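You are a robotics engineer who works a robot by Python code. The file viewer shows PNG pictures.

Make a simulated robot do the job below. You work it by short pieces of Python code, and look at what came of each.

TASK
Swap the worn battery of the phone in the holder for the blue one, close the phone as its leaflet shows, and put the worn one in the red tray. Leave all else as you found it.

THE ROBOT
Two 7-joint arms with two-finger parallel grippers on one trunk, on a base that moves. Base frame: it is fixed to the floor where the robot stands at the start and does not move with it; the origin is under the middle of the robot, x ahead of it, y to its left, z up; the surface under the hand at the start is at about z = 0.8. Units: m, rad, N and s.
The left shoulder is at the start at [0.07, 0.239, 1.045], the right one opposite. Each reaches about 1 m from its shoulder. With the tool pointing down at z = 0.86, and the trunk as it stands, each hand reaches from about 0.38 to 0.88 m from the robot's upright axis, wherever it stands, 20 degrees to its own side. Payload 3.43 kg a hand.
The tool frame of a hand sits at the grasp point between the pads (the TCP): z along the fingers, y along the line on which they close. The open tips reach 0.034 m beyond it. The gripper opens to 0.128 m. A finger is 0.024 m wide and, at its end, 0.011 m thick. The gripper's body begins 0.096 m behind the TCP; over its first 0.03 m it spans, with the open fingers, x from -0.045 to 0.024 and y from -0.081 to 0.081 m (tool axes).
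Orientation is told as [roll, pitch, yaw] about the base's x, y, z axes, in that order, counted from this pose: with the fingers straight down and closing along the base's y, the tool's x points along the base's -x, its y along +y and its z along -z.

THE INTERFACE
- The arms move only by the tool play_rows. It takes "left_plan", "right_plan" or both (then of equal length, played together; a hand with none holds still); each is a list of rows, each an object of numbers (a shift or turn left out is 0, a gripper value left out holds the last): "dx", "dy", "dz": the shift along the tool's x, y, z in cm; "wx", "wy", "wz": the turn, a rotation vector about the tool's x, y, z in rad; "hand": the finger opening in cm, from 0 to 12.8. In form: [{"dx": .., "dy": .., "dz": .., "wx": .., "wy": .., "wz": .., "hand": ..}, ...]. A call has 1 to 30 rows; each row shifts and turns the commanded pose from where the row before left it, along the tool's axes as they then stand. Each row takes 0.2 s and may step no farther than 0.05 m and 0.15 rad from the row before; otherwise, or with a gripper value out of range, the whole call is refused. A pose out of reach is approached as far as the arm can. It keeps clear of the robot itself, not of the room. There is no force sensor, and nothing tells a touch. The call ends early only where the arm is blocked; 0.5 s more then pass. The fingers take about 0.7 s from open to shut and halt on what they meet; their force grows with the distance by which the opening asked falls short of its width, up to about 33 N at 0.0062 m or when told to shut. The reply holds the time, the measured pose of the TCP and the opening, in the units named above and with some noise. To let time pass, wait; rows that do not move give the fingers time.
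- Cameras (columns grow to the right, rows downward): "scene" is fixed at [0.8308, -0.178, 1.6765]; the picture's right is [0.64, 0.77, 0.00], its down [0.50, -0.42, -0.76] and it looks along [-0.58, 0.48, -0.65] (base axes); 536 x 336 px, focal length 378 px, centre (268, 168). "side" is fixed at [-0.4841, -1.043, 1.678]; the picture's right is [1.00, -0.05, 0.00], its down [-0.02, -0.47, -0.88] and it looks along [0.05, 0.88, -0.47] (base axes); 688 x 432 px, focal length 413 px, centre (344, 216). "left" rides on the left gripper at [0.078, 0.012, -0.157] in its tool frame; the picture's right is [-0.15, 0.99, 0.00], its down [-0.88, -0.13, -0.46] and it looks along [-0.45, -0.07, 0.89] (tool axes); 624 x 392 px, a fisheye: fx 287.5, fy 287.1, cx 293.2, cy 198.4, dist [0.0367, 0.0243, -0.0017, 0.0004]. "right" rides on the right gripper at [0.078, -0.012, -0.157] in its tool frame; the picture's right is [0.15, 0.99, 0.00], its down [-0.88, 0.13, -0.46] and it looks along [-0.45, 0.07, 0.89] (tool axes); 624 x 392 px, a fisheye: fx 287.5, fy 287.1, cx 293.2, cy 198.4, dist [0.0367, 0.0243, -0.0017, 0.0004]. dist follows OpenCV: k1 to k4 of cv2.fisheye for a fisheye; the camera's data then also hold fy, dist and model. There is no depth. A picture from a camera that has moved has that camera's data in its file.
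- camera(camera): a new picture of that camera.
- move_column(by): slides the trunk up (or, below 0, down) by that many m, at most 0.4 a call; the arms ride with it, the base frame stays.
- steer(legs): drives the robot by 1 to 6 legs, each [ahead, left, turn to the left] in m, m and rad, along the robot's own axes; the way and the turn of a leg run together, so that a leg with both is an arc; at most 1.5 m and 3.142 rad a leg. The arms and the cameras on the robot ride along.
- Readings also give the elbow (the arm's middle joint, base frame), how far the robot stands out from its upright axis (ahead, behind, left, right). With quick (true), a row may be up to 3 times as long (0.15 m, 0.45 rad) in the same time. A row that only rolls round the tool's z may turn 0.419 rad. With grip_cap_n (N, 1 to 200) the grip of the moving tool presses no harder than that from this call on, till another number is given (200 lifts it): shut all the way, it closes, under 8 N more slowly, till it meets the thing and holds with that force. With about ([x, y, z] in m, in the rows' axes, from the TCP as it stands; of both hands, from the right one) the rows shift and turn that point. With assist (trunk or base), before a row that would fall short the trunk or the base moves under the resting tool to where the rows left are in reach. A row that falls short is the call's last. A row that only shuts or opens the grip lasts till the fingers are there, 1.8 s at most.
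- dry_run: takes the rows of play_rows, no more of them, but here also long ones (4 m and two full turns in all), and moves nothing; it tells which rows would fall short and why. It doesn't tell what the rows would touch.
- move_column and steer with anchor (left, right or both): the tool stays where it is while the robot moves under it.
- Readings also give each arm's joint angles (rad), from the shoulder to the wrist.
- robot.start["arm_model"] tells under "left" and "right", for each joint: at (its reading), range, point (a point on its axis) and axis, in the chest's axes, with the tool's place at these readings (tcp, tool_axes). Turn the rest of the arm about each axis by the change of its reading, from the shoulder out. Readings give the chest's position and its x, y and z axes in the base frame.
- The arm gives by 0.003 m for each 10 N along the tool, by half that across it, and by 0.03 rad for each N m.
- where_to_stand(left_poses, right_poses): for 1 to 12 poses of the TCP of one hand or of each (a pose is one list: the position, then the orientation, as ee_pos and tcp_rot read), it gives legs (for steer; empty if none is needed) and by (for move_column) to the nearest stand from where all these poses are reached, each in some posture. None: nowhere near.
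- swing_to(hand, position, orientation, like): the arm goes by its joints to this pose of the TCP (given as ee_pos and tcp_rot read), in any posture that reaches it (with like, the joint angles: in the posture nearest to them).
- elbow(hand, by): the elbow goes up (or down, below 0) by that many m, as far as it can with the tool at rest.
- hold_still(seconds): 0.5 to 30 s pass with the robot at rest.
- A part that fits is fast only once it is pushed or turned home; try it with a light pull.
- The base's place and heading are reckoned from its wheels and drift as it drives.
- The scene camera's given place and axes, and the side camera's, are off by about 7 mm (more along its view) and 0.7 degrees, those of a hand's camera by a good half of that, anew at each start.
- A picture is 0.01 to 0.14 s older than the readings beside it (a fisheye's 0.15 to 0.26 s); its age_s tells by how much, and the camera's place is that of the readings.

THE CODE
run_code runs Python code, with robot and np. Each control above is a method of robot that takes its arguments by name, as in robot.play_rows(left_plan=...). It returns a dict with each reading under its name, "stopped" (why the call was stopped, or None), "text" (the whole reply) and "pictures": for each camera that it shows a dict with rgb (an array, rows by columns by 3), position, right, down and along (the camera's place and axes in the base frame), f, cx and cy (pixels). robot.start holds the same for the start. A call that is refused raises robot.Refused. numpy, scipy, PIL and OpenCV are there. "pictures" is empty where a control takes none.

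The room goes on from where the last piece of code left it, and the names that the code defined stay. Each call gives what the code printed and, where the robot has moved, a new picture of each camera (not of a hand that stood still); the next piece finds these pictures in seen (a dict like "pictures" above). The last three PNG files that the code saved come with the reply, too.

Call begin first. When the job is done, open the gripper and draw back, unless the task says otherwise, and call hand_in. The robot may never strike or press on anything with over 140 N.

Request:
begin()

```text
The code runs in /workdir/runs/start0.
t: 0.0
left_ee_pos: [0.4423, 0.4705, 1.0067]
left_tcp_rot: [0.0, 0.001, 0.002]
left_grip_width: 0.1277
left_joint angles: [1.876, 1.323, -1.342, 1.988, 1.869, -2.012, 0.738]
left_elbow: [0.1987, 0.6489, 1.0933]
right_ee_pos: [0.4357, 0.0723, 1.0536]
right_tcp_rot: [-0.002, 0.001, 0.003]
right_grip_width: 0.1279
right_joint angles: [1.815, 0.066, -1.145, 1.78, 1.922, -1.934, 1.833]
right_elbow: [0.4815, -0.2369, 1.1621]
trunk travel left (down, up): [-0.525, 0.415]
robot x, y, heading: [0.0009, -0.0025, 0.001]
stands out: [0.561, 0.299, 0.725, 0.312]
chest position: [0.0031, 0.001, 1.0444]
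chest axes: [[1.0, 0.0, -0.0035], [0.0, 1.0, -0.0021], [0.0035, 0.0021, 1.0]]
at 0 s; pictures: scene, right, left, side
```

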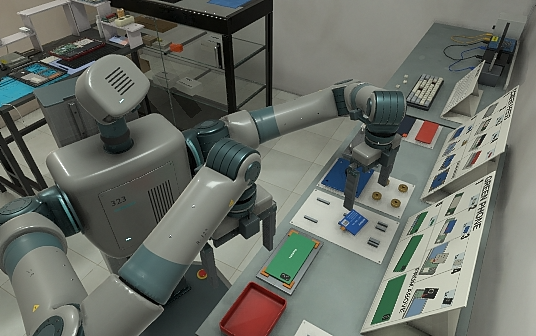

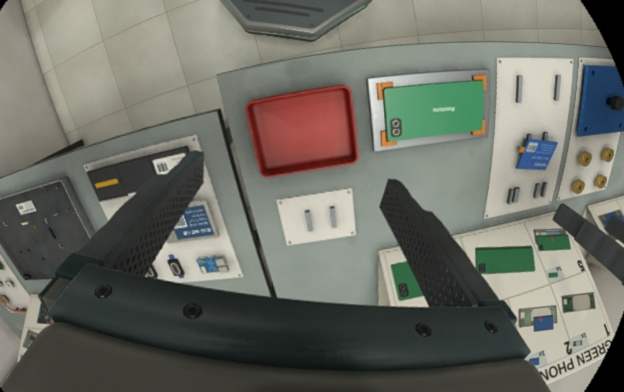

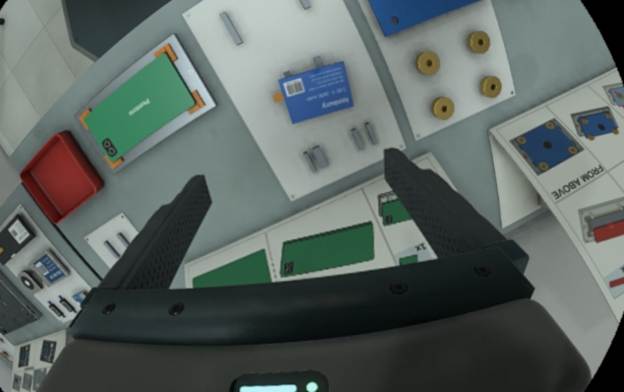

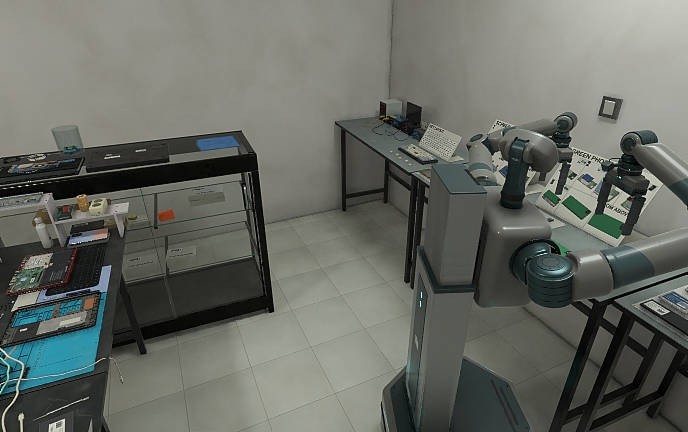

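```python
from PIL import Image
import cv2, json
print(robot.start.keys())
for k,v in robot.start['pictures'].items():
    print(k,{a:(b if a!='rgb' else b.shape) for a,b in v.items()})
print(robot.start['arm_model'])
def up(img,name,box=None,s=3):
    im=Image.fromarray(np.asarray(img).astype(np.uint8))
    if box: im=im.crop(box)
    im=im.resize((int(im.width*s),int(im.height*s)),Image.LANCZOS); im.save(name)
P=robot.start['pictures']
up(P['scene']['rgb'],'a.png',(200,120,536,336),4)
up(P['right']['rgb'],'b.png',None,2.5)
up(P['left']['rgb'],'c.png',None,2.5)
```

```text
dict_keys(['stopped', 'text', 't', 'left_ee_pos', 'left_tcp_rot', 'left_grip_width', 'left_joint angles', 'left_elbow', 'right_ee_pos', 'right_tcp_rot', 'right_grip_width', 'right_joint angles', 'right_elbow', 'trunk travel left (down, up)', 'robot x, y, heading', 'stands out', 'chest position', 'chest axes', 'pictures', 'arm_model'])
scene {'position': array([ 0.8308, -0.178 ,  1.6765]), 'right': array([0.6399, 0.7685, 0.    ]), 'down': array([ 0.5019, -0.4179, -0.7573]), 'along': array([-0.5819,  0.4846, -0.6531]), 'f': 377.8, 'cx': 268.0, 'cy': 168.0, 'age_s': 0.038, 'rgb': (336, 536, 3)}
right {'position': array([0.358 , 0.061 , 1.2116]), 'right': array([-1.455e-01,  9.894e-01, -6.000e-04]), 'down': array([0.8808, 0.1298, 0.4553]), 'along': array([ 0.4505,  0.0656, -0.8904]), 'f': 287.5, 'cx': 293.2, 'cy': 198.4, 'fy': 287.1, 'dist': array([ 0.0367,  0.0243, -0.0017,  0.0004]), 'model': 'fisheye', 'age_s': 0.191, 'rgb': (392, 624, 3)}
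left {'position': array([0.3657, 0.4814, 1.1638]), 'right': array([ 1.466e-01,  9.892e-01, -3.000e-04]), 'down': array([ 0.8809, -0.1304,  0.4549]), 'along': array([ 0.4499, -0.0669, -0.8905]), 'f': 287.5, 'cx': 293.2, 'cy': 198.4, 'fy': 287.1, 'dist': array([ 0.0367,  0.0243, -0.0017,  0.0004]), 'model': 'fisheye', 'age_s': 0.212, 'rgb': (392, 624, 3)}
side {'position': array([-0.4841, -1.043 ,  1.678 ]), 'right': array([ 0.9987, -0.0515,  0.    ]), 'down': array([-0.0244, -0.4729, -0.8808]), 'along': array([ 0.0454,  0.8796, -0.4735]), 'f': 412.7, 'cx': 344.0, 'cy': 216.0, 'age_s': 0.046, 'rgb': (432, 688, 3)}
{'left': {'at': [1.87623, 1.32383, -1.34198, 1.98706, 1.87012, -2.01254, 0.73827], 'range': [[-1.15192, 2.96706], [-0.40143, 2.56563], [-2.56563, 2.56563], [0.03491, 2.51327], [-2.86234, 2.86234], [-2.00713, 2.00713], [-3.00197, 3.00197]], 'point': [[0.0664, 0.1611, 0.0009], [0.0664, 0.2372, 0.0011], [0.0963, 0.3618, 0.0109], [0.1933, 0.6447, 0.0502], [0.2829, 0.6047, 0.1054], [0.4352, 0.4649, 0.2035], [0.4356, 0.4651, 0.1485]], 'axis': [[0.0, -1.0, -0.0021], [-0.3041, -0.002, 0.9527], [-0.233, -0.9695, -0.0764], [0.5056, -0.0536, -0.8611], [-0.6656, 0.6108, -0.4289], [-0.6736, -0.739, -0.0072], [-0.006, -0.0042, 1.0]], 'slides': [False, False, False, False, False, False, False], 'tcp': [0.4367, 0.4659, -0.0325], 'tool_axes': [[-1.0, 0.0008, -0.006], [0.0008, 1.0, 0.0042], [0.006, 0.0042, -1.0]]}, 'right': {'at': [1.81567, 0.0658, -1.14511, 1.78111, 1.92108, -1.93382, 1.83329], 'range': [[-1.15192, 2.96706], [-0.40143, 2.56563], [-2.56563, 2.56563], [0.03491, 2.51327], [-2.86234, 2.86234], [-2.00713, 2.00713], [-3.00197, 3.00197]], 'point': [[0.0664, -0.1655, 0.0002], [0.0664, -0.2417, 0.0001], [0.1907, -0.2502, 0.0316], [0.4793, -0.2404, 0.1187], [0.4836, -0.1392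, 0.1678], [0.4276, 0.0672, 0.2494], [0.4279, 0.0674, 0.1944]], 'axis': [[0.0, -1.0, -0.0021], [0.2458, 0.0021, -0.9693], [0.9672, -0.0662, 0.2452], [-0.2502, -0.414, 0.8752], [-0.2445, 0.9017, 0.3566], [0.9658, 0.2593, 0.0065], [0.0059, 0.0033, -1.0]], 'slides': [False, False, False, False, False, False, False], 'tcp': [0.429, 0.068, 0.0134], 'tool_axes': [[-1.0, 0.0003, -0.0059], [0.0003, 1.0, 0.0033], [0.0059, 0.0033, -1.0]]}}
at 0 s; pictures: a.png, b.png, c.png
```

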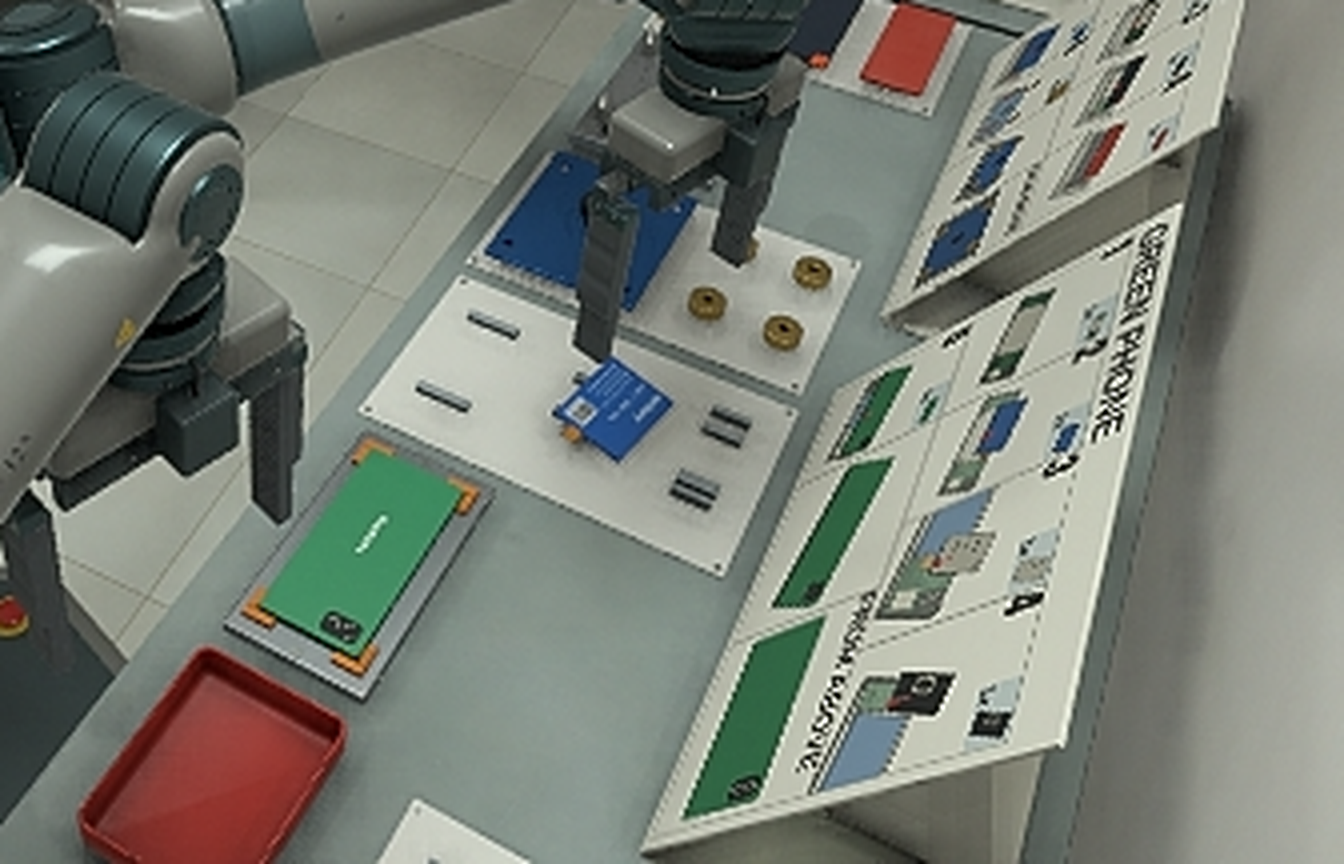

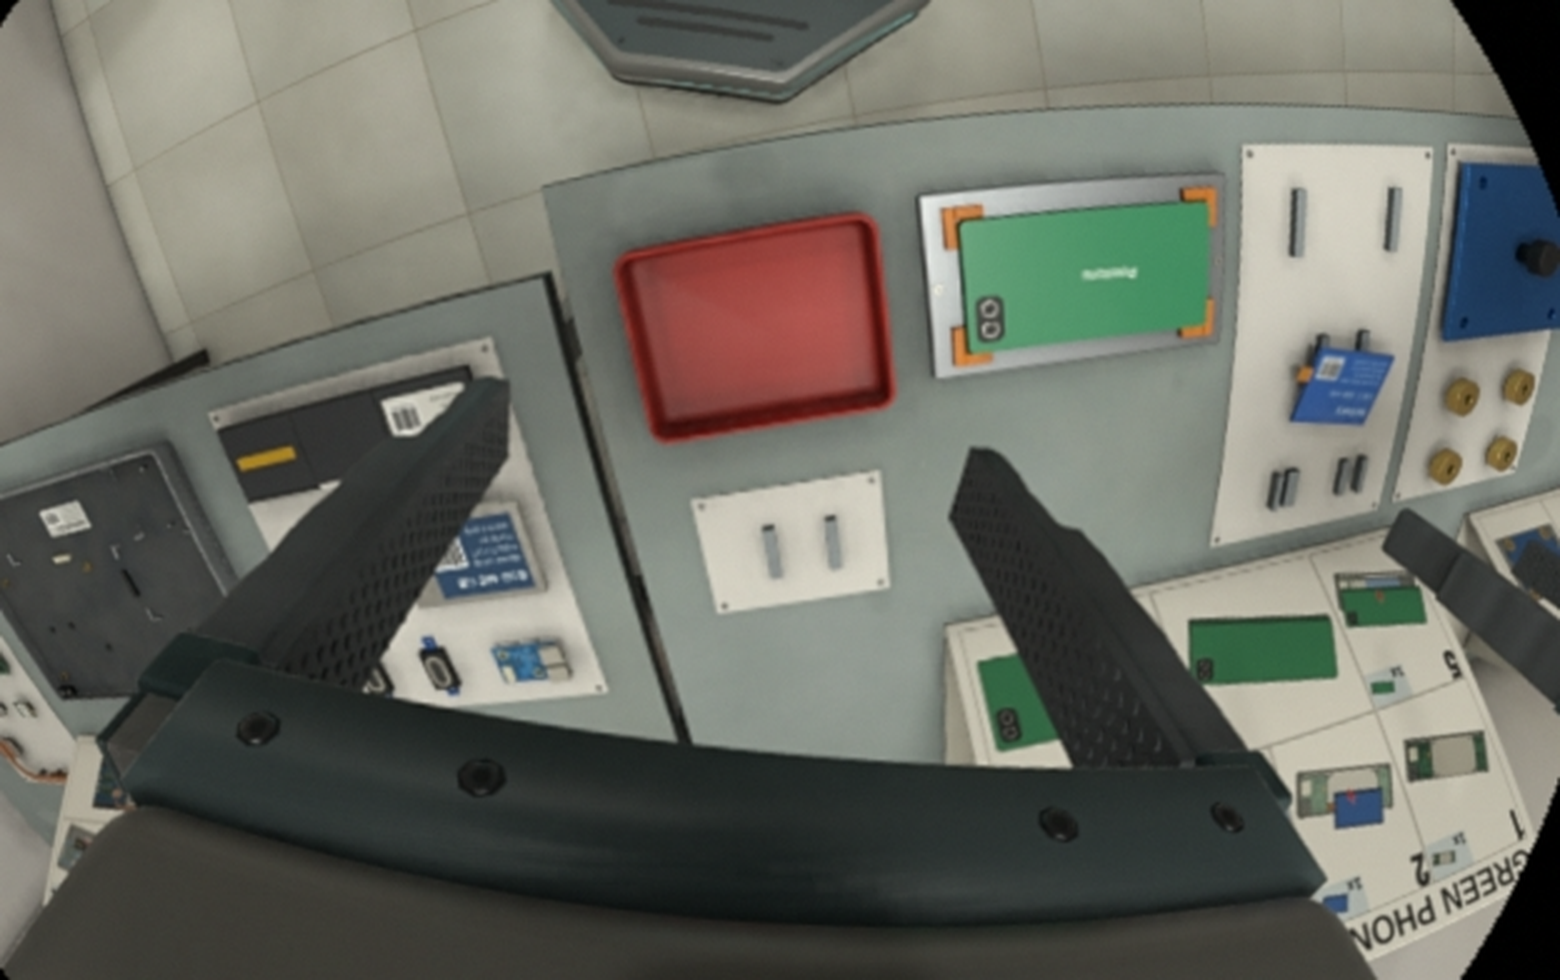

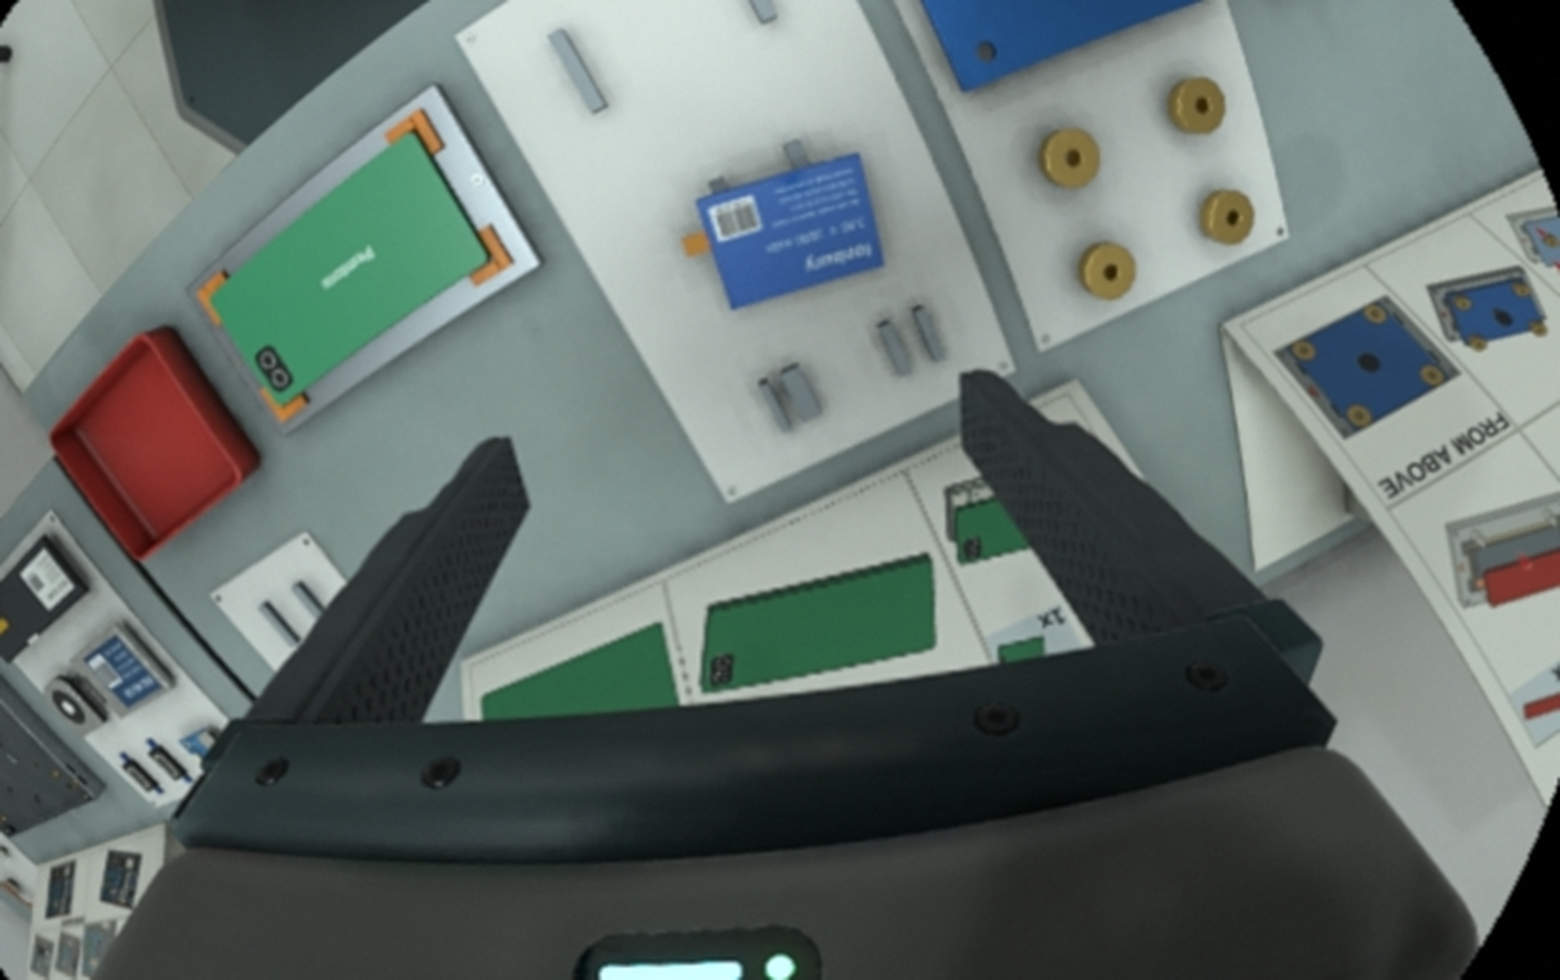

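```python
from scipy.spatial.transform import Rotation as Rot
R0=np.diag([-1.,1,-1])
def Rof(rpy): return Rot.from_euler('xyz',rpy).as_matrix()@R0
def rpyof(R): return Rot.from_matrix(R@R0.T).as_euler('xyz')
def proj(c,X):
    X=np.asarray(X,float); d=X-c['position']
    x=d@c['right']; y=d@c['down']; z=d@c['along']
    if c.get('model')=='fisheye':
        r=np.hypot(x,y)+1e-12; th=np.arctan2(r,z); k=c['dist']
        td=th*(1+k[0]*th**2+k[1]*th**4+k[2]*th**6+k[3]*th**8)
        return np.stack([c['cx']+c['f']*td*x/r, c['cy']+c['fy']*td*y/r],-1)
    return np.stack([c['cx']+c['f']*x/z,c['cy']+c['f']*y/z],-1)
def ray(c,uv):
    u,v=uv
    if c.get('model')=='fisheye':
        a=(u-c['cx'])/c['f']; b=(v-c['cy'])/c['fy']; td=np.hypot(a,b)+1e-12; th=td;k=c['dist']
        for i in range(30): th=td/(1+k[0]*th**2+k[1]*th**4+k[2]*th**6+k[3]*th**8) *0.5+th*0.5
        d=np.array([np.sin(th)*a/td,np.sin(th)*b/td,np.cos(th)])
    else:
        d=np.array([(u-c['cx'])/c['f'],(v-c['cy'])/c['f'],1])
    w=d[0]*c['right']+d[1]*c['down']+d[2]*c['along']
    return w/np.linalg.norm(w)
def hit(c,uv,z):
    d=ray(c,uv); return c['position']+d*(z-c['position'][2])/d[2]
def tri(obs):
    A=np.zeros((3,3));b=np.zeros(3)
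    for c,uv in obs:
        d=ray(c,uv);M=np.eye(3)-np.outer(d,d);A+=M;b+=M@c['position']
    X=np.linalg.solve(A,b)
    return X,[np.round(proj(c,X)-uv,1) for c,uv in obs]
def warp(c,O,U,V,w,h,res):
    # plane O + U*i*res + V*j*res
    i,j=np.meshgrid(np.arange(w),np.arange(h))
    X=np.asarray(O)+i[...,None]*res*np.asarray(U)+j[...,None]*res*np.asarray(V)
    uv=proj(c,X).astype(np.float32)
    return cv2.remap(np.asarray(c['rgb']).astype(np.uint8),uv[...,0],uv[...,1],cv2.INTER_CUBIC)
def top(c,x0,x1,y0,y1,z,res=0.0005,grid=0.02,name=None):
    # picture: up=+x, left=+y
    w=int((y1-y0)/res);h=int((x1-x0)/res)
    im=warp(c,[x1,y1,z],[0,-1,0],[-1,0,0],w,h,res).copy()
    if grid:
        for x in np.arange(np.ceil(x0/grid)*grid,x1,grid):
            j=int(round((x1-x)/res)); cv2.line(im,(0,j),(12,j),(255,255,0),1); cv2.putText(im,'%.3f'%x,(14,j+4),0,0.4,(255,255,0),1)
            for y in np.arange(np.ceil(y0/grid)*grid,y1,grid):
                i=int(round((y1-y)/res)); cv2.drawMarker(im,(i,j),(255,0,255),0,5,1)
        for y in np.arange(np.ceil(y0/grid)*grid,y1,grid):
            i=int(round((y1-y)/res)); cv2.line(im,(i,0),(i,12),(255,255,0),1); cv2.putText(im,'%.3f'%y,(i-18,24),0,0.4,(255,255,0),1)
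    if name: Image.fromarray(im).save(name)
    return im
top(P['right'],0.2,0.8,-0.2,0.7,0.8,0.0007,0.05,'a.png')
top(P['left'],0.2,0.8,-0.2,0.7,0.8,0.0007,0.05,'b.png')
top(P['scene'],0.2,0.8,-0.2,0.7,0.8,0.0007,0.05,'c.png')
for n,o in {'mat corner near-right':[(P['right'],(1249/2.5,153/2.5)),(P['left'],(470/2.5,38/2.5)),(P['scene'],(200+367/4,120+410/4))],
 'mat far-right':[(P['right'],(1217/2.5,540/2.5)),(P['left'],(732/2.5,491/2.5)),(P['scene'],(200+719/4,120+567/4))],
 'leaflet bottom right':[(P['right'],(945/2.5,625/2.5)),(P['left'],(461/2.5,660/2.5)),(P['scene'],(200+643/4,120+850/4))],
 'leaflet bottom left':[(P['left'],(1078/2.5,380/2.5)),(P['scene'],(200+838/4,120+385/4))]}.items(): print(n,tri(o))
```

```text
mat corner near-right (array([0.28559339, 0.36729387, 0.80299803]), [array([-3.2,  1.4]), array([1.9, 1. ]), array([-0.7, -2. ])])
mat far-right (array([0.54809013, 0.45650005, 0.80247172]), [array([-2.3, -0.5]), array([2. , 1.7]), array([-0.6, -1.4])])
leaflet bottom right (array([0.64523807, 0.25647413, 0.80613248]), [array([-1.1,  0. ]), array([1.7, 1. ]), array([-1.1, -0.8])])
leaflet bottom left (array([0.50581625, 0.65847126, 0.80175561]), [array([1.2, 0.7]), array([-0.6,  0.3])])
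at 0 s; pictures: a.png, b.png, c.png
```

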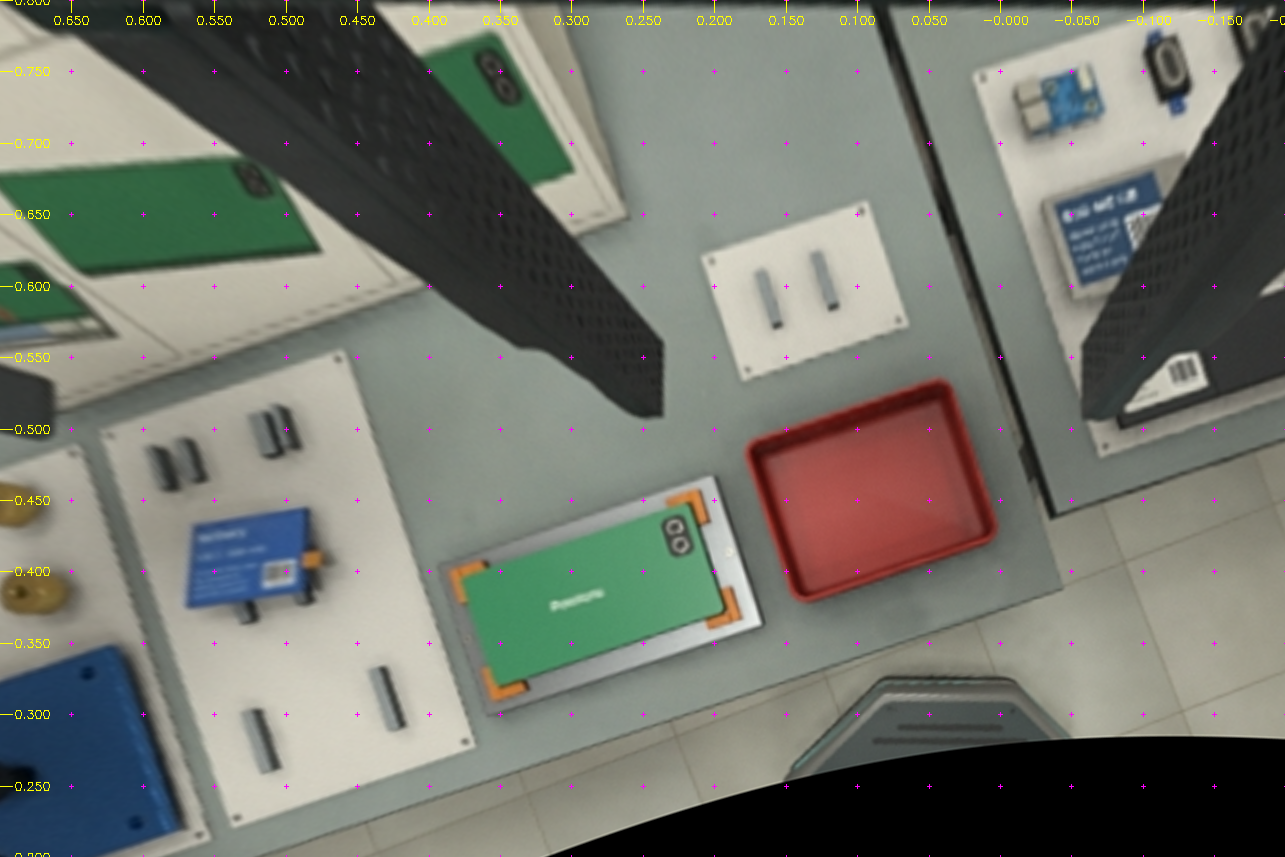

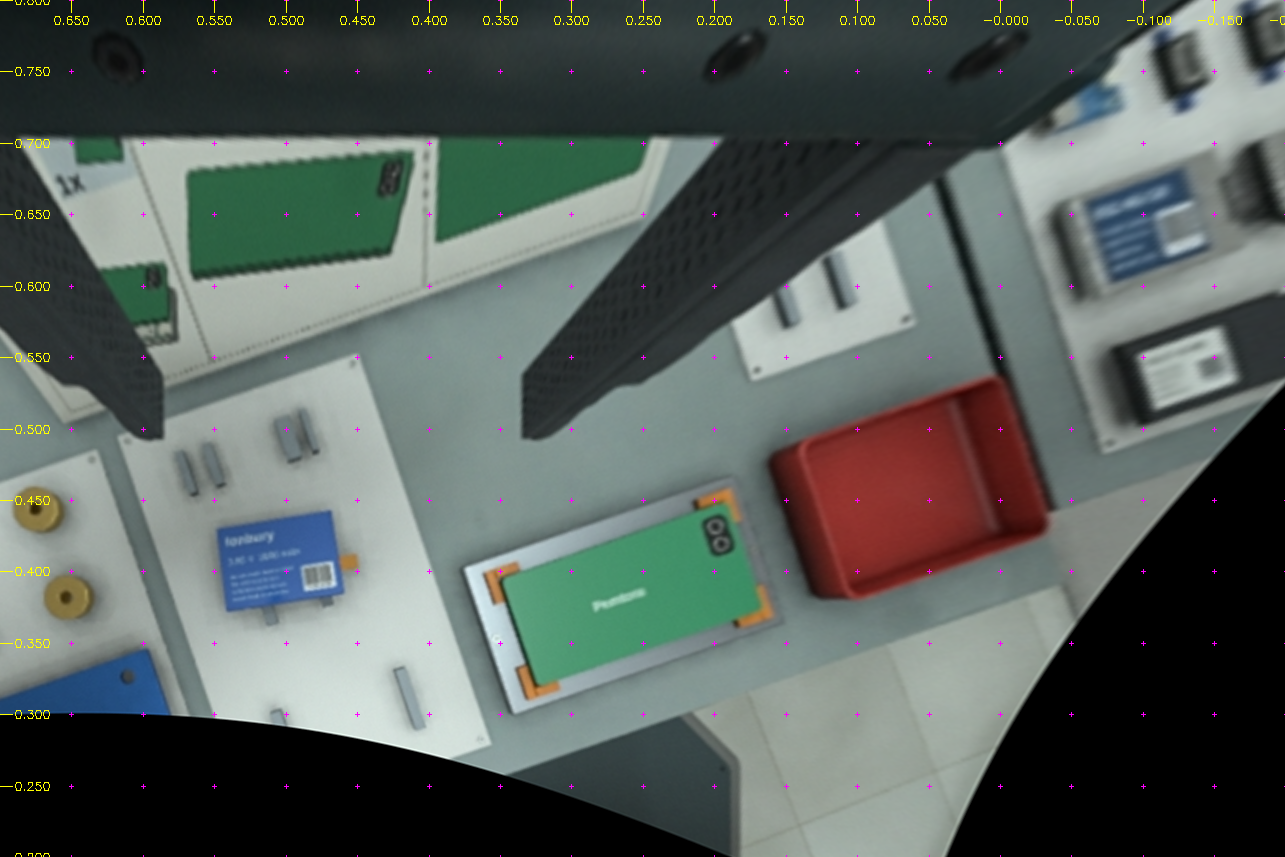

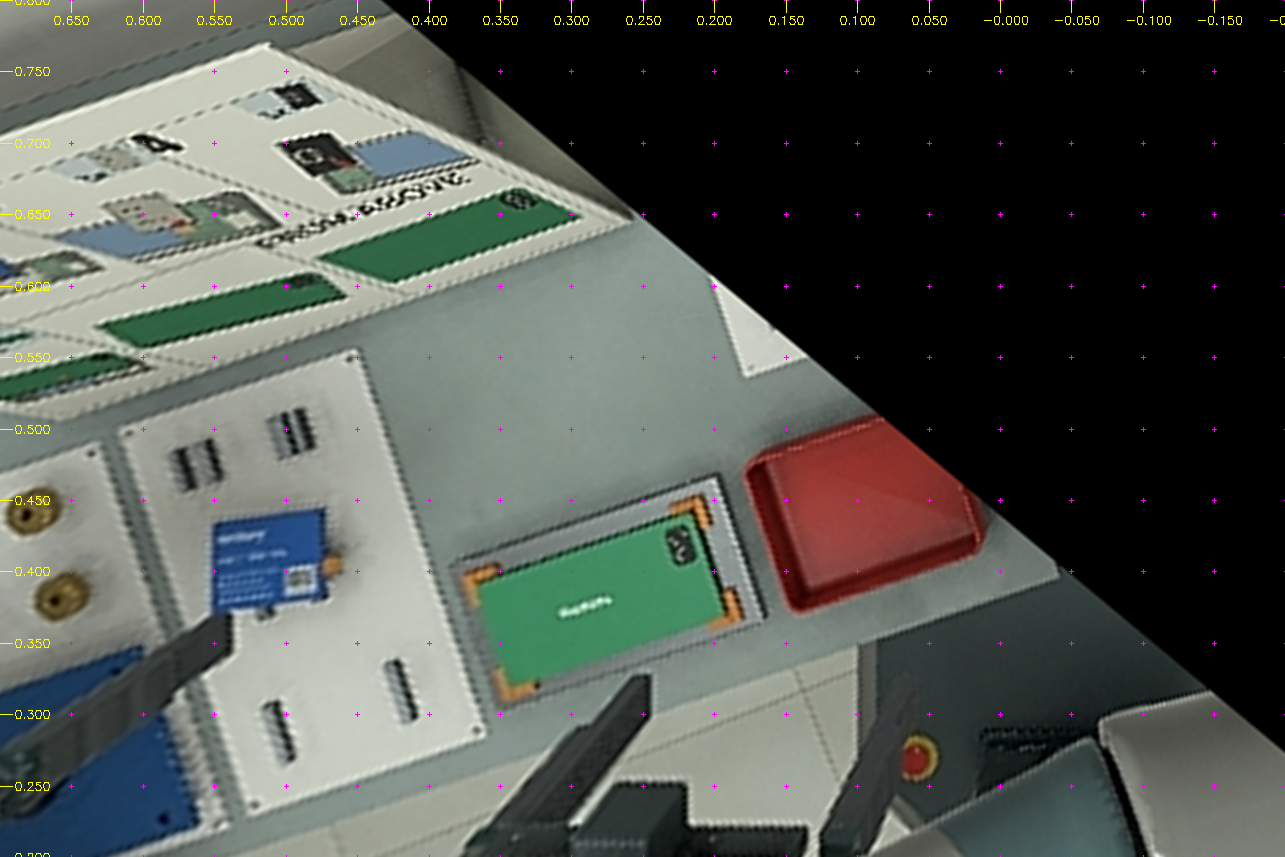

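```python
last=robot.start
CMD={h:[np.array(last[h+'_ee_pos']),Rof(last[h+'_tcp_rot'])] for h in('left','right')}
def meas(h,r=None):
    r=r or last
    return np.array(r[h+'_ee_pos']),Rof(r[h+'_tcp_rot'])
def mkrows(p0,Ra,p1,Rb,step=0.03,astep=0.12,n=None):
    rv=Rot.from_matrix(Ra.T@Rb).as_rotvec()
    if n is None: n=int(max(1,np.ceil(np.linalg.norm(p1-p0)/step-1e-9),np.ceil(np.linalg.norm(rv)/astep-1e-9)))
    rows=[];R=Ra.copy()
    for i in range(n):
        d=R.T@(p1-p0)/n*100;w=rv/n
        rows.append(dict(dx=float(d[0]),dy=float(d[1]),dz=float(d[2]),wx=float(w[0]),wy=float(w[1]),wz=float(w[2])))
        R=R@Rot.from_rotvec(w).as_matrix()
    return rows
def report(h):
    p,R=meas(h)
    print(h,'pos',np.round(p,4),'rpy',np.round(last[h+'_tcp_rot'],3),'err mm',np.round((p-CMD[h][0])*1000,1),'rot err',np.round(Rot.from_matrix(R@CMD[h][1].T).as_rotvec(),3),'grip',last[h+'_grip_width'],'stopped',last['stopped'])
def go(h,p=None,R=None,hand=None,step=0.03,astep=0.12,quiet=False,**kw):
    global last
    p0,Ra=CMD[h]
    p=p0.copy() if p is None else np.array(p,float); R=Ra if R is None else R
    rows=mkrows(p0,Ra,p,R,step,astep)
    if hand is not None: rows[0]['hand']=float(hand)
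    for i in range(0,len(rows),30):
        last=robot.play_rows(**{h+'_plan':rows[i:i+30]},**kw)
        if last['stopped']:
            print('STOPPED',last['text']); CMD[h]=list(meas(h)); return False
    CMD[h]=[p,R]
    if not quiet: report(h)
    return True
def dry(h,p,R):
    rows=mkrows(CMD[h][0],CMD[h][1],np.array(p,float),R,0.045,0.14)
    r=robot.dry_run(**{h+'_plan':rows[:30]}); print(r['text'])
def grip(h,w,**kw):
    global last
    last=robot.play_rows(**{h+'_plan':[{'hand':float(w)},{},{}]},**kw); report(h)
def cam(n):
    global last
    r=robot.camera(camera=n); return r['pictures'][n]
TH=0.33
print(tri([(P['scene'],(200+1063/4,120+747/4)),(P['side'],(661,190))]))
Rl=Rof([0,-0.75,TH])
dry('left',[0.47,0.45,1.0],Rl)
print(CMD['left'][0]+0, Rl@np.array([0.078,0.012,-0.157])+np.array([0.47,0.45,1.0]))
```

```text
(array([0.7903041 , 0.32661053, 1.02594293]), [array([-0.5,  3.8]), array([-1.2, -1.4])])
every row is in reach
[0.4423 0.4705 1.0067] [0.31087633 0.40818061 1.06170733]
at 0 s; pictures: scene, side
```

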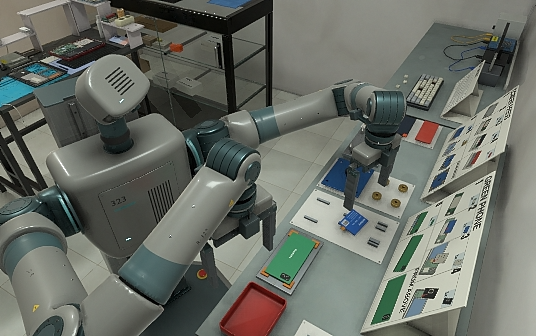

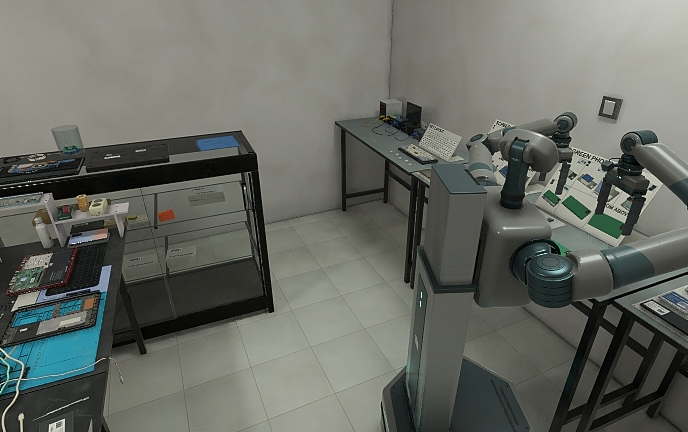

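```python
go('left',[0.55,0.44,1.04],Rof([0,-0.8,TH]))
c=cam('left')
LB0=np.array([0.506,0.658,0.803]);LB1=np.array([0.645,0.256,0.803])
LU=(LB1-LB0)/np.linalg.norm(LB1-LB0)
LN=np.array([np.cos(TH),np.sin(TH),0]); LV=-(LN*0.155+np.array([0,0,0.225])); LL=np.linalg.norm(LV); LV/=LL
def leaf(c,name,res=0.00033,u0=-0.02,u1=0.45,v0=-0.03,v1=0.3):
    im=warp(c,LB0-LV*LL+LU*u0+LV*v0,LU,LV,int((u1-u0)/res),int((v1-v0)/res),res); Image.fromarray(im).save(name)
leaf(c,'a.png')
```

```text
left pos [0.5504 0.4389 1.0414] rpy [-0.005 -0.802  0.328] err mm [ 0.4 -1.1  1.4] rot err [-0.003 -0.003 -0.006] grip 0.1277 stopped None
at 3 s; pictures: scene, left, side, a.png
```

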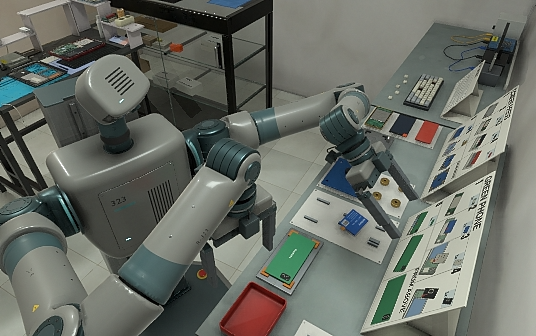

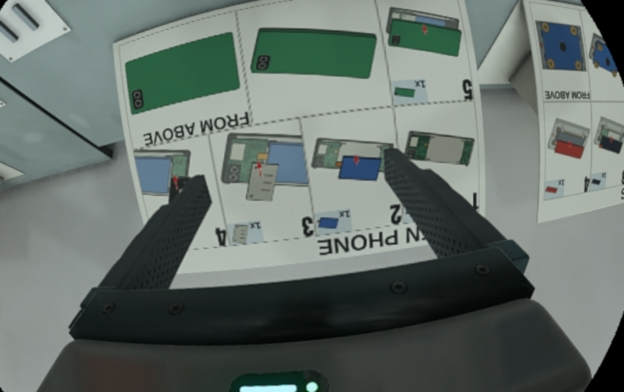

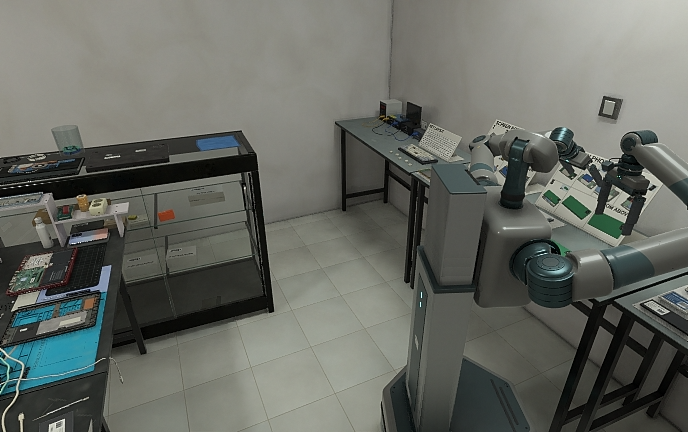

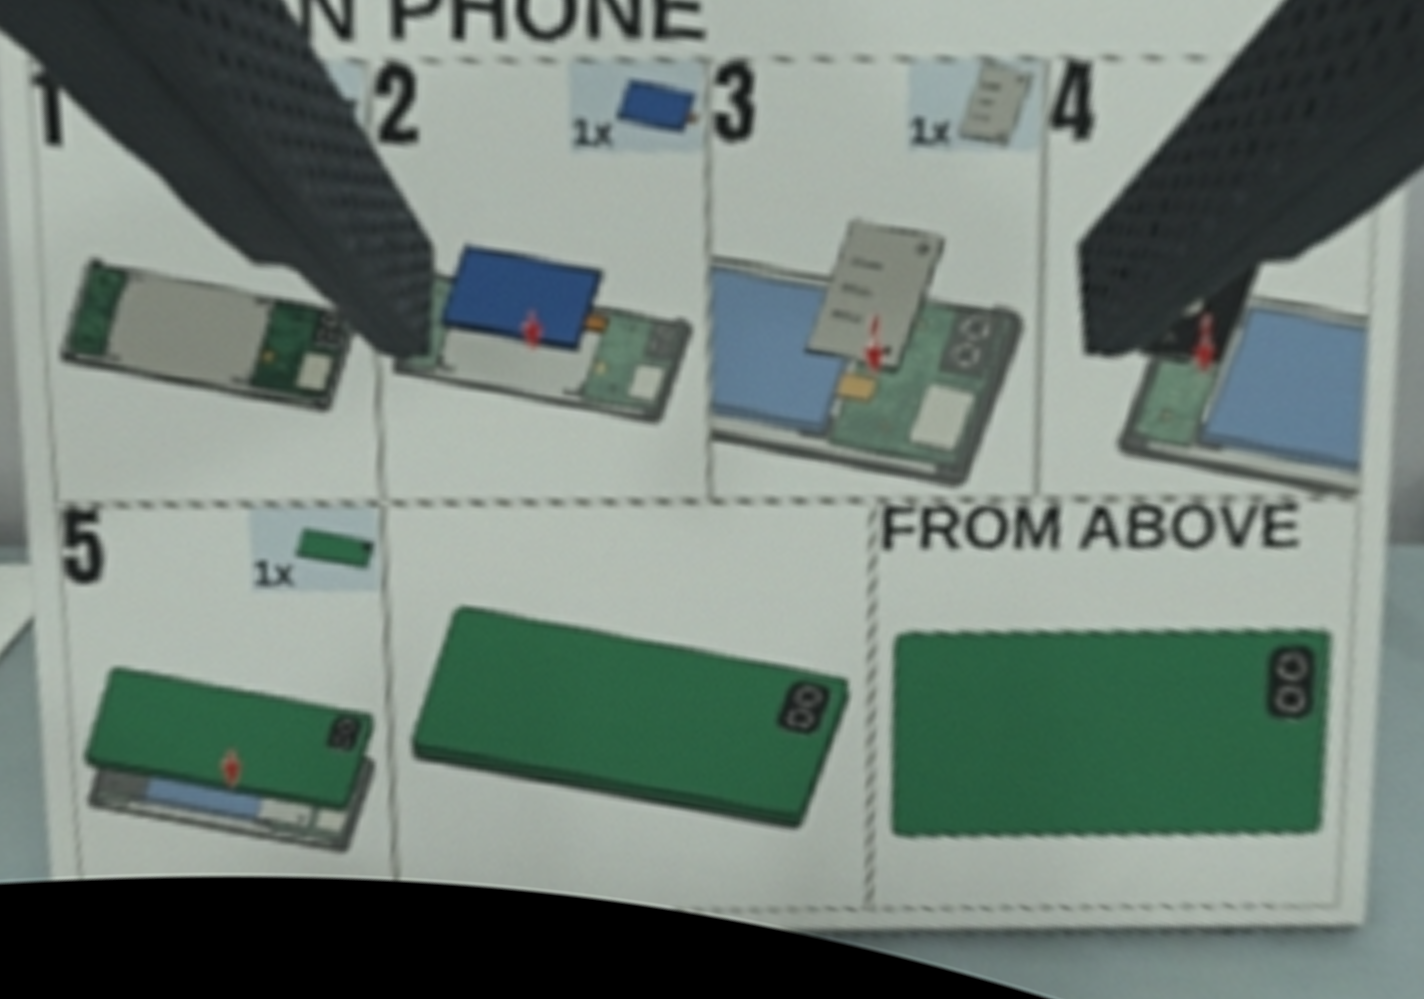

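```python
go('left',[0.62,0.38,1.09],Rof([0,-0.85,TH]))
c1=cam('left'); leaf(c1,'a.png',0.00022,0.17,0.47,-0.06,0.17)
go('left',[0.55,0.56,1.09],Rof([0,-0.85,TH]))
c2=cam('left'); leaf(c2,'b.png',0.00022,-0.02,0.28,-0.06,0.27)
```

```text
left pos [0.6223 0.3782 1.0921] rpy [-0.002 -0.844  0.327] err mm [ 2.3 -1.8  2.1] rot err [-0.003  0.005 -0.004] grip 0.1277 stopped None
left pos [0.5489 0.5571 1.0908] rpy [-0.004 -0.846  0.324] err mm [-1.1 -2.9  0.8] rot err [-0.004  0.003 -0.009] grip 0.1277 stopped None
at 6 s; pictures: scene, left, side, a.png, b.png
```

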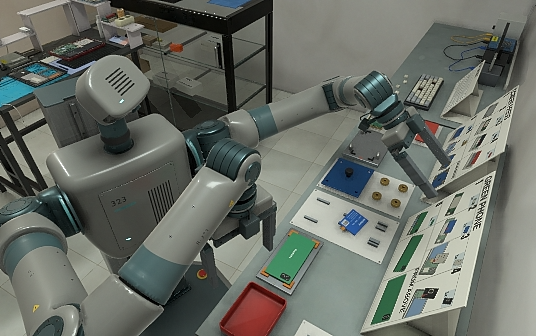

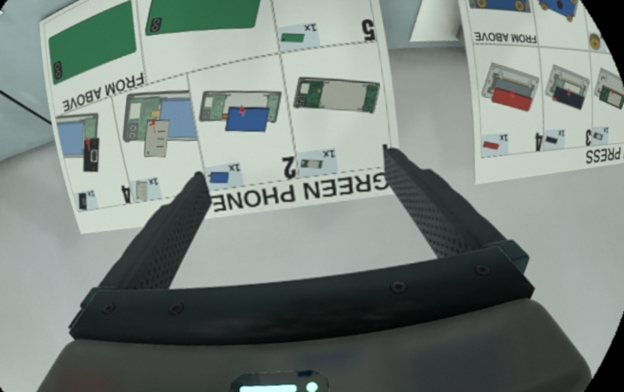

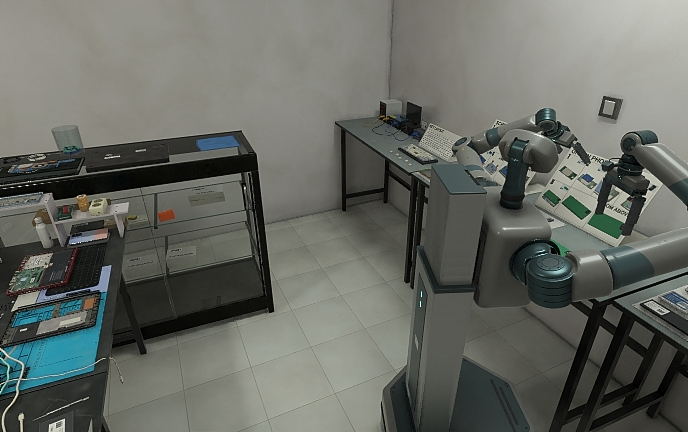

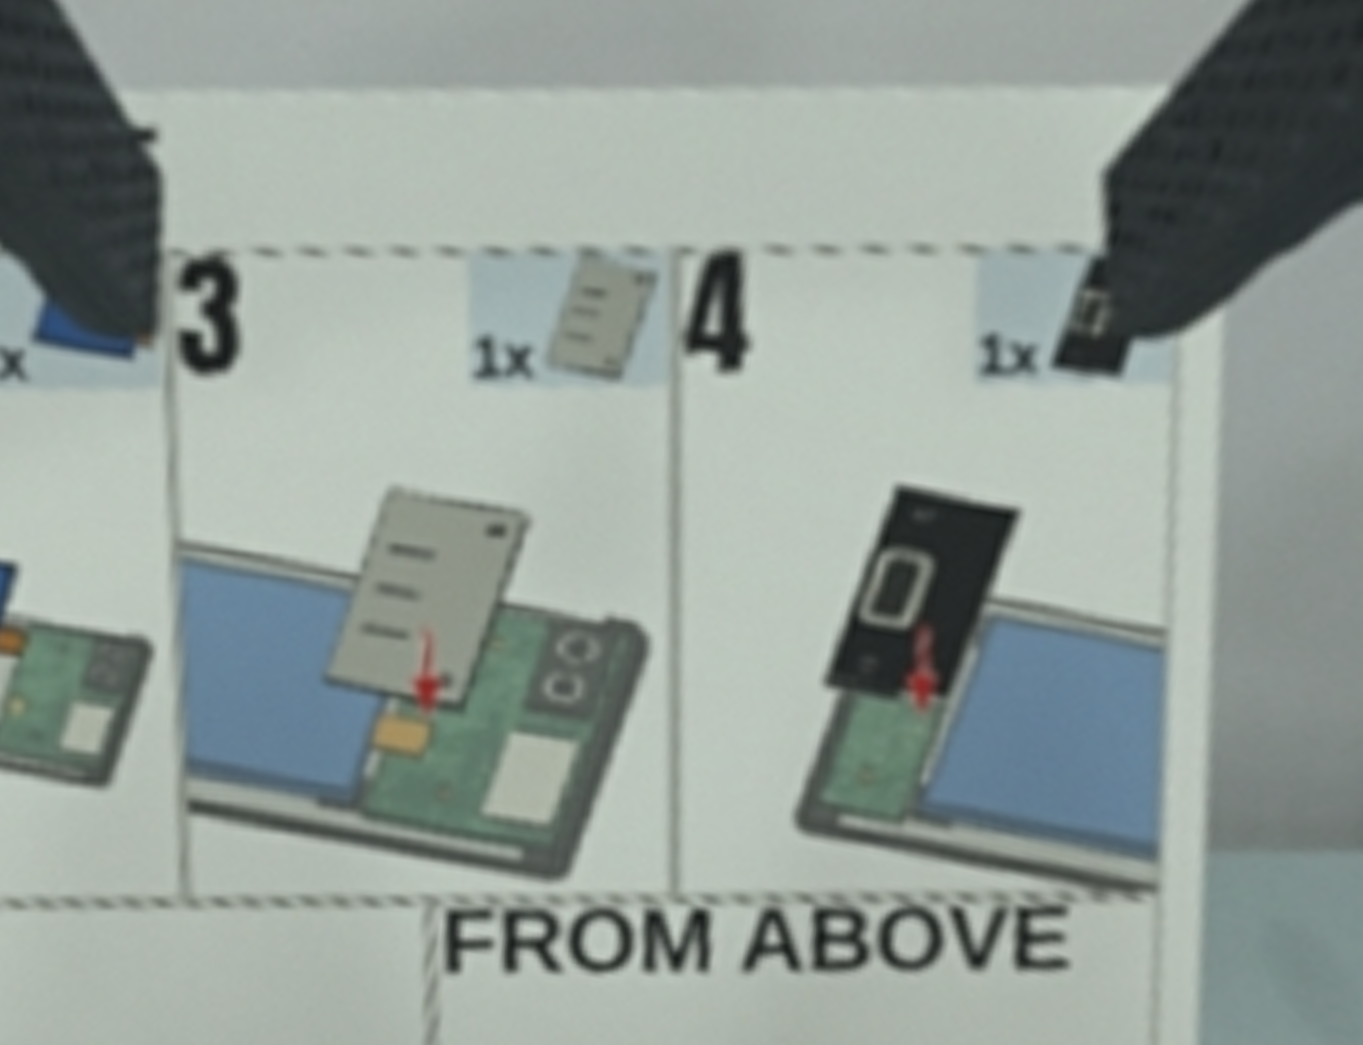

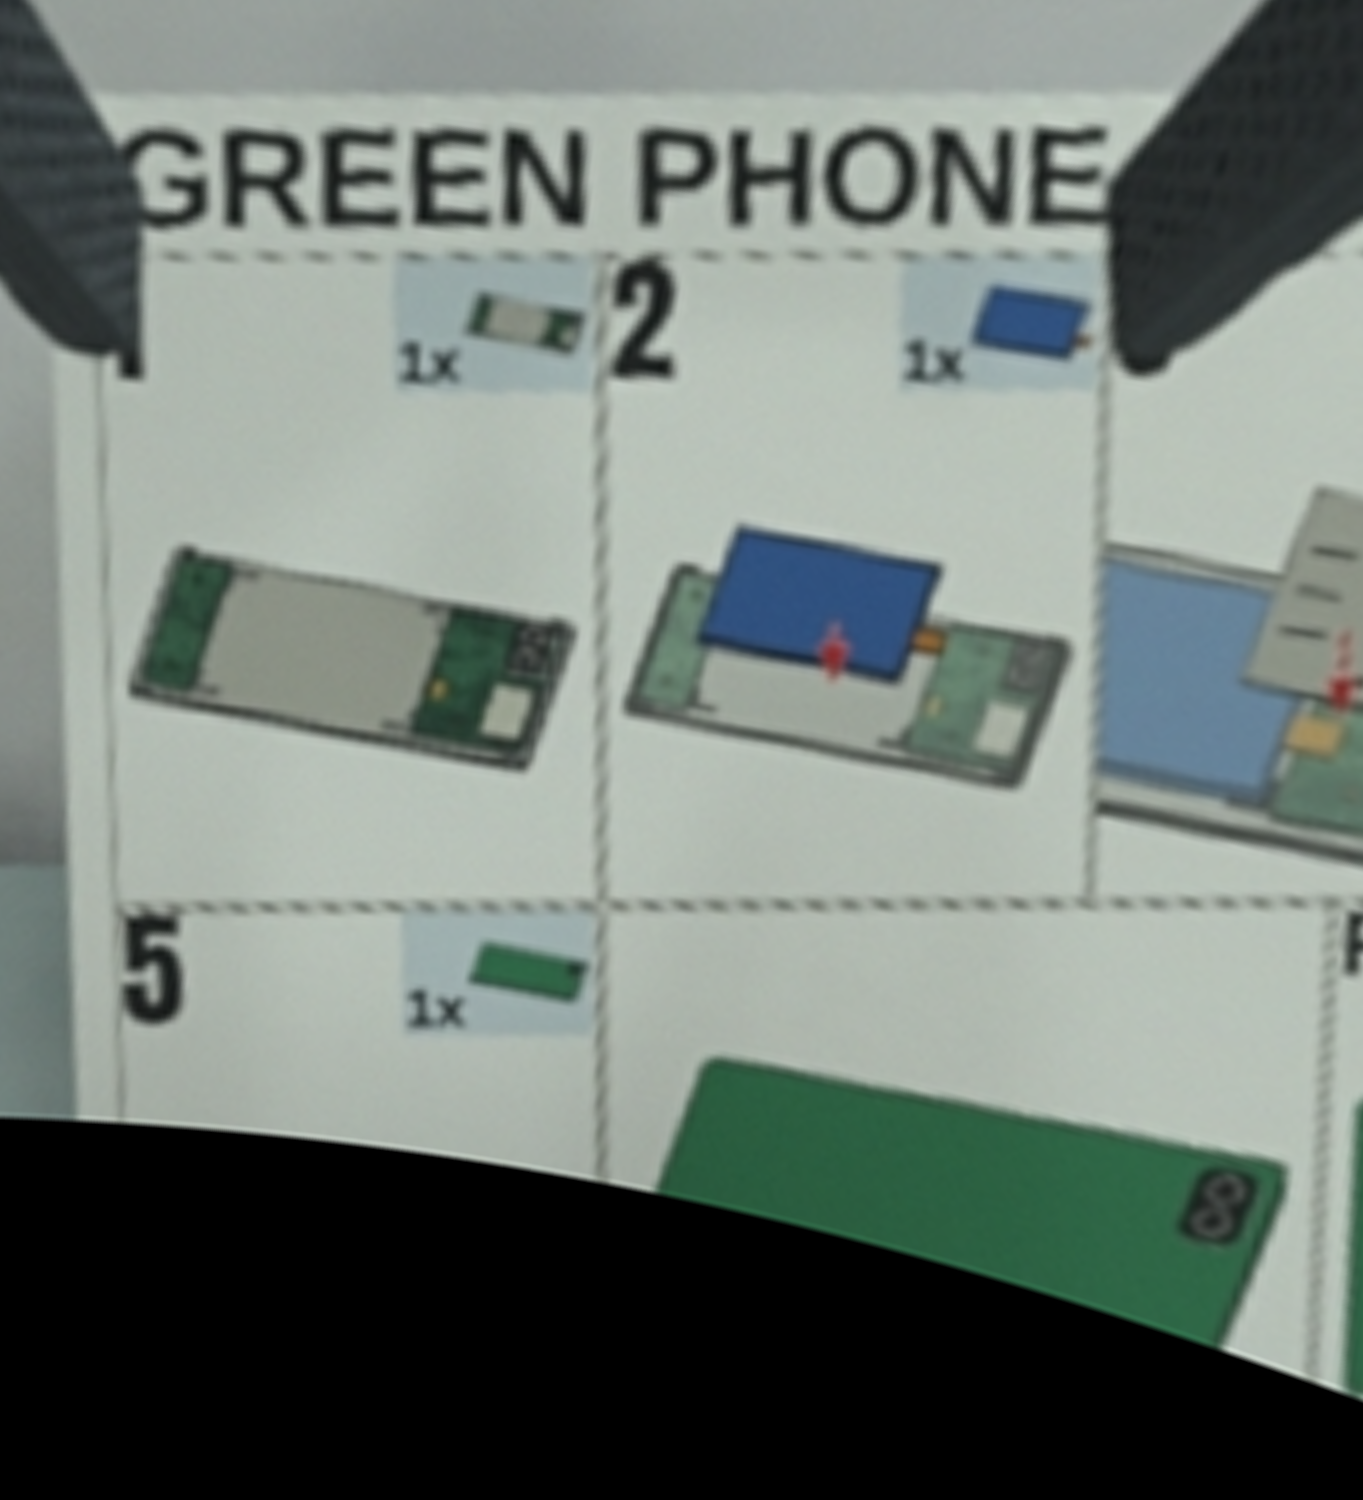

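```python
def snap(h,n=4):
    cs=[];ps=[];Rs=[]
    for i in range(n):
        r=robot.camera(camera=h); cs.append(r['pictures'][h])
        if h in('left','right'):
            p,R=meas(h,r); ps.append(p);Rs.append(R)
    c=dict(cs[-1]); c['rgb']=np.mean([x['rgb'].astype(float) for x in cs],0).round().astype(np.uint8)
    if h in('left','right'):
        c['tp']=np.mean(ps,0); c['tR']=Rot.from_matrix(Rs).mean().as_matrix(); c['h']=h
        c['sd']=(np.std(ps,0),np.std([x['position'] for x in cs],0),np.std([x['along'] for x in cs],0))
        c['position']=np.mean([x['position'] for x in cs],0)
        M=Rot.from_matrix([np.stack([x['right'],x['down'],x['along']],1) for x in cs]).mean().as_matrix()
        c['right'],c['down'],c['along']=M.T
        c['nom']=(c['position'].copy(),M.copy())
    return c
go('right',[0.45,-0.12,1.05])
go('left',[0.42,0.45,1.0],Rof([0,0,TH]))
robot.hold_still(seconds=0.5)
c=snap('left',8); print(c['sd'],c['tp'],c['tR'].T@(c['position']-c['tp']),c['tR'].T@c['nom'][1])
VL=[c]
go('left',[0.40,0.36,0.95],Rof([0,0,TH-np.pi/2]))
robot.hold_still(seconds=0.5)
c=snap('left',8); print(c['sd'],c['tp'],c['tR'].T@(c['position']-c['tp']),c['tR'].T@c['nom'][1])
VL.append(c); print(last['text'])
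up(c['rgb'],'a.png',None,2.5)
```

```text
right pos [ 0.4498 -0.1208  1.0502] rpy [-0.002  0.001  0.003] err mm [-0.2 -0.8  0.2] rot err [0. 0. 0.] grip 0.1279 stopped None
left pos [0.4204 0.4492 1.0012] rpy [ 0.    -0.003  0.328] err mm [ 0.4 -0.8  1.2] rot err [ 0.001 -0.003 -0.002] grip 0.1277 stopped None
Traceback (most recent call last):
  File "code6", line 20, in <module>
    c=snap('left',8); print(c['sd'],c['tp'],c['tR'].T@(c['position']-c['tp']),c['tR'].T@c['nom'][1])
  File "code6", line 7, in snap
    p,R=meas(h,r); ps.append(p);Rs.append(R)
        ~~~~^^^^^
  File "code3", line 6, in meas
    return np.array(r[h+'_ee_pos']),Rof(r[h+'_tcp_rot'])
                    ~^^^^^^^^^^^^^
KeyError: 'left_ee_pos'
at 12 s; pictures: scene, right, left, side
```

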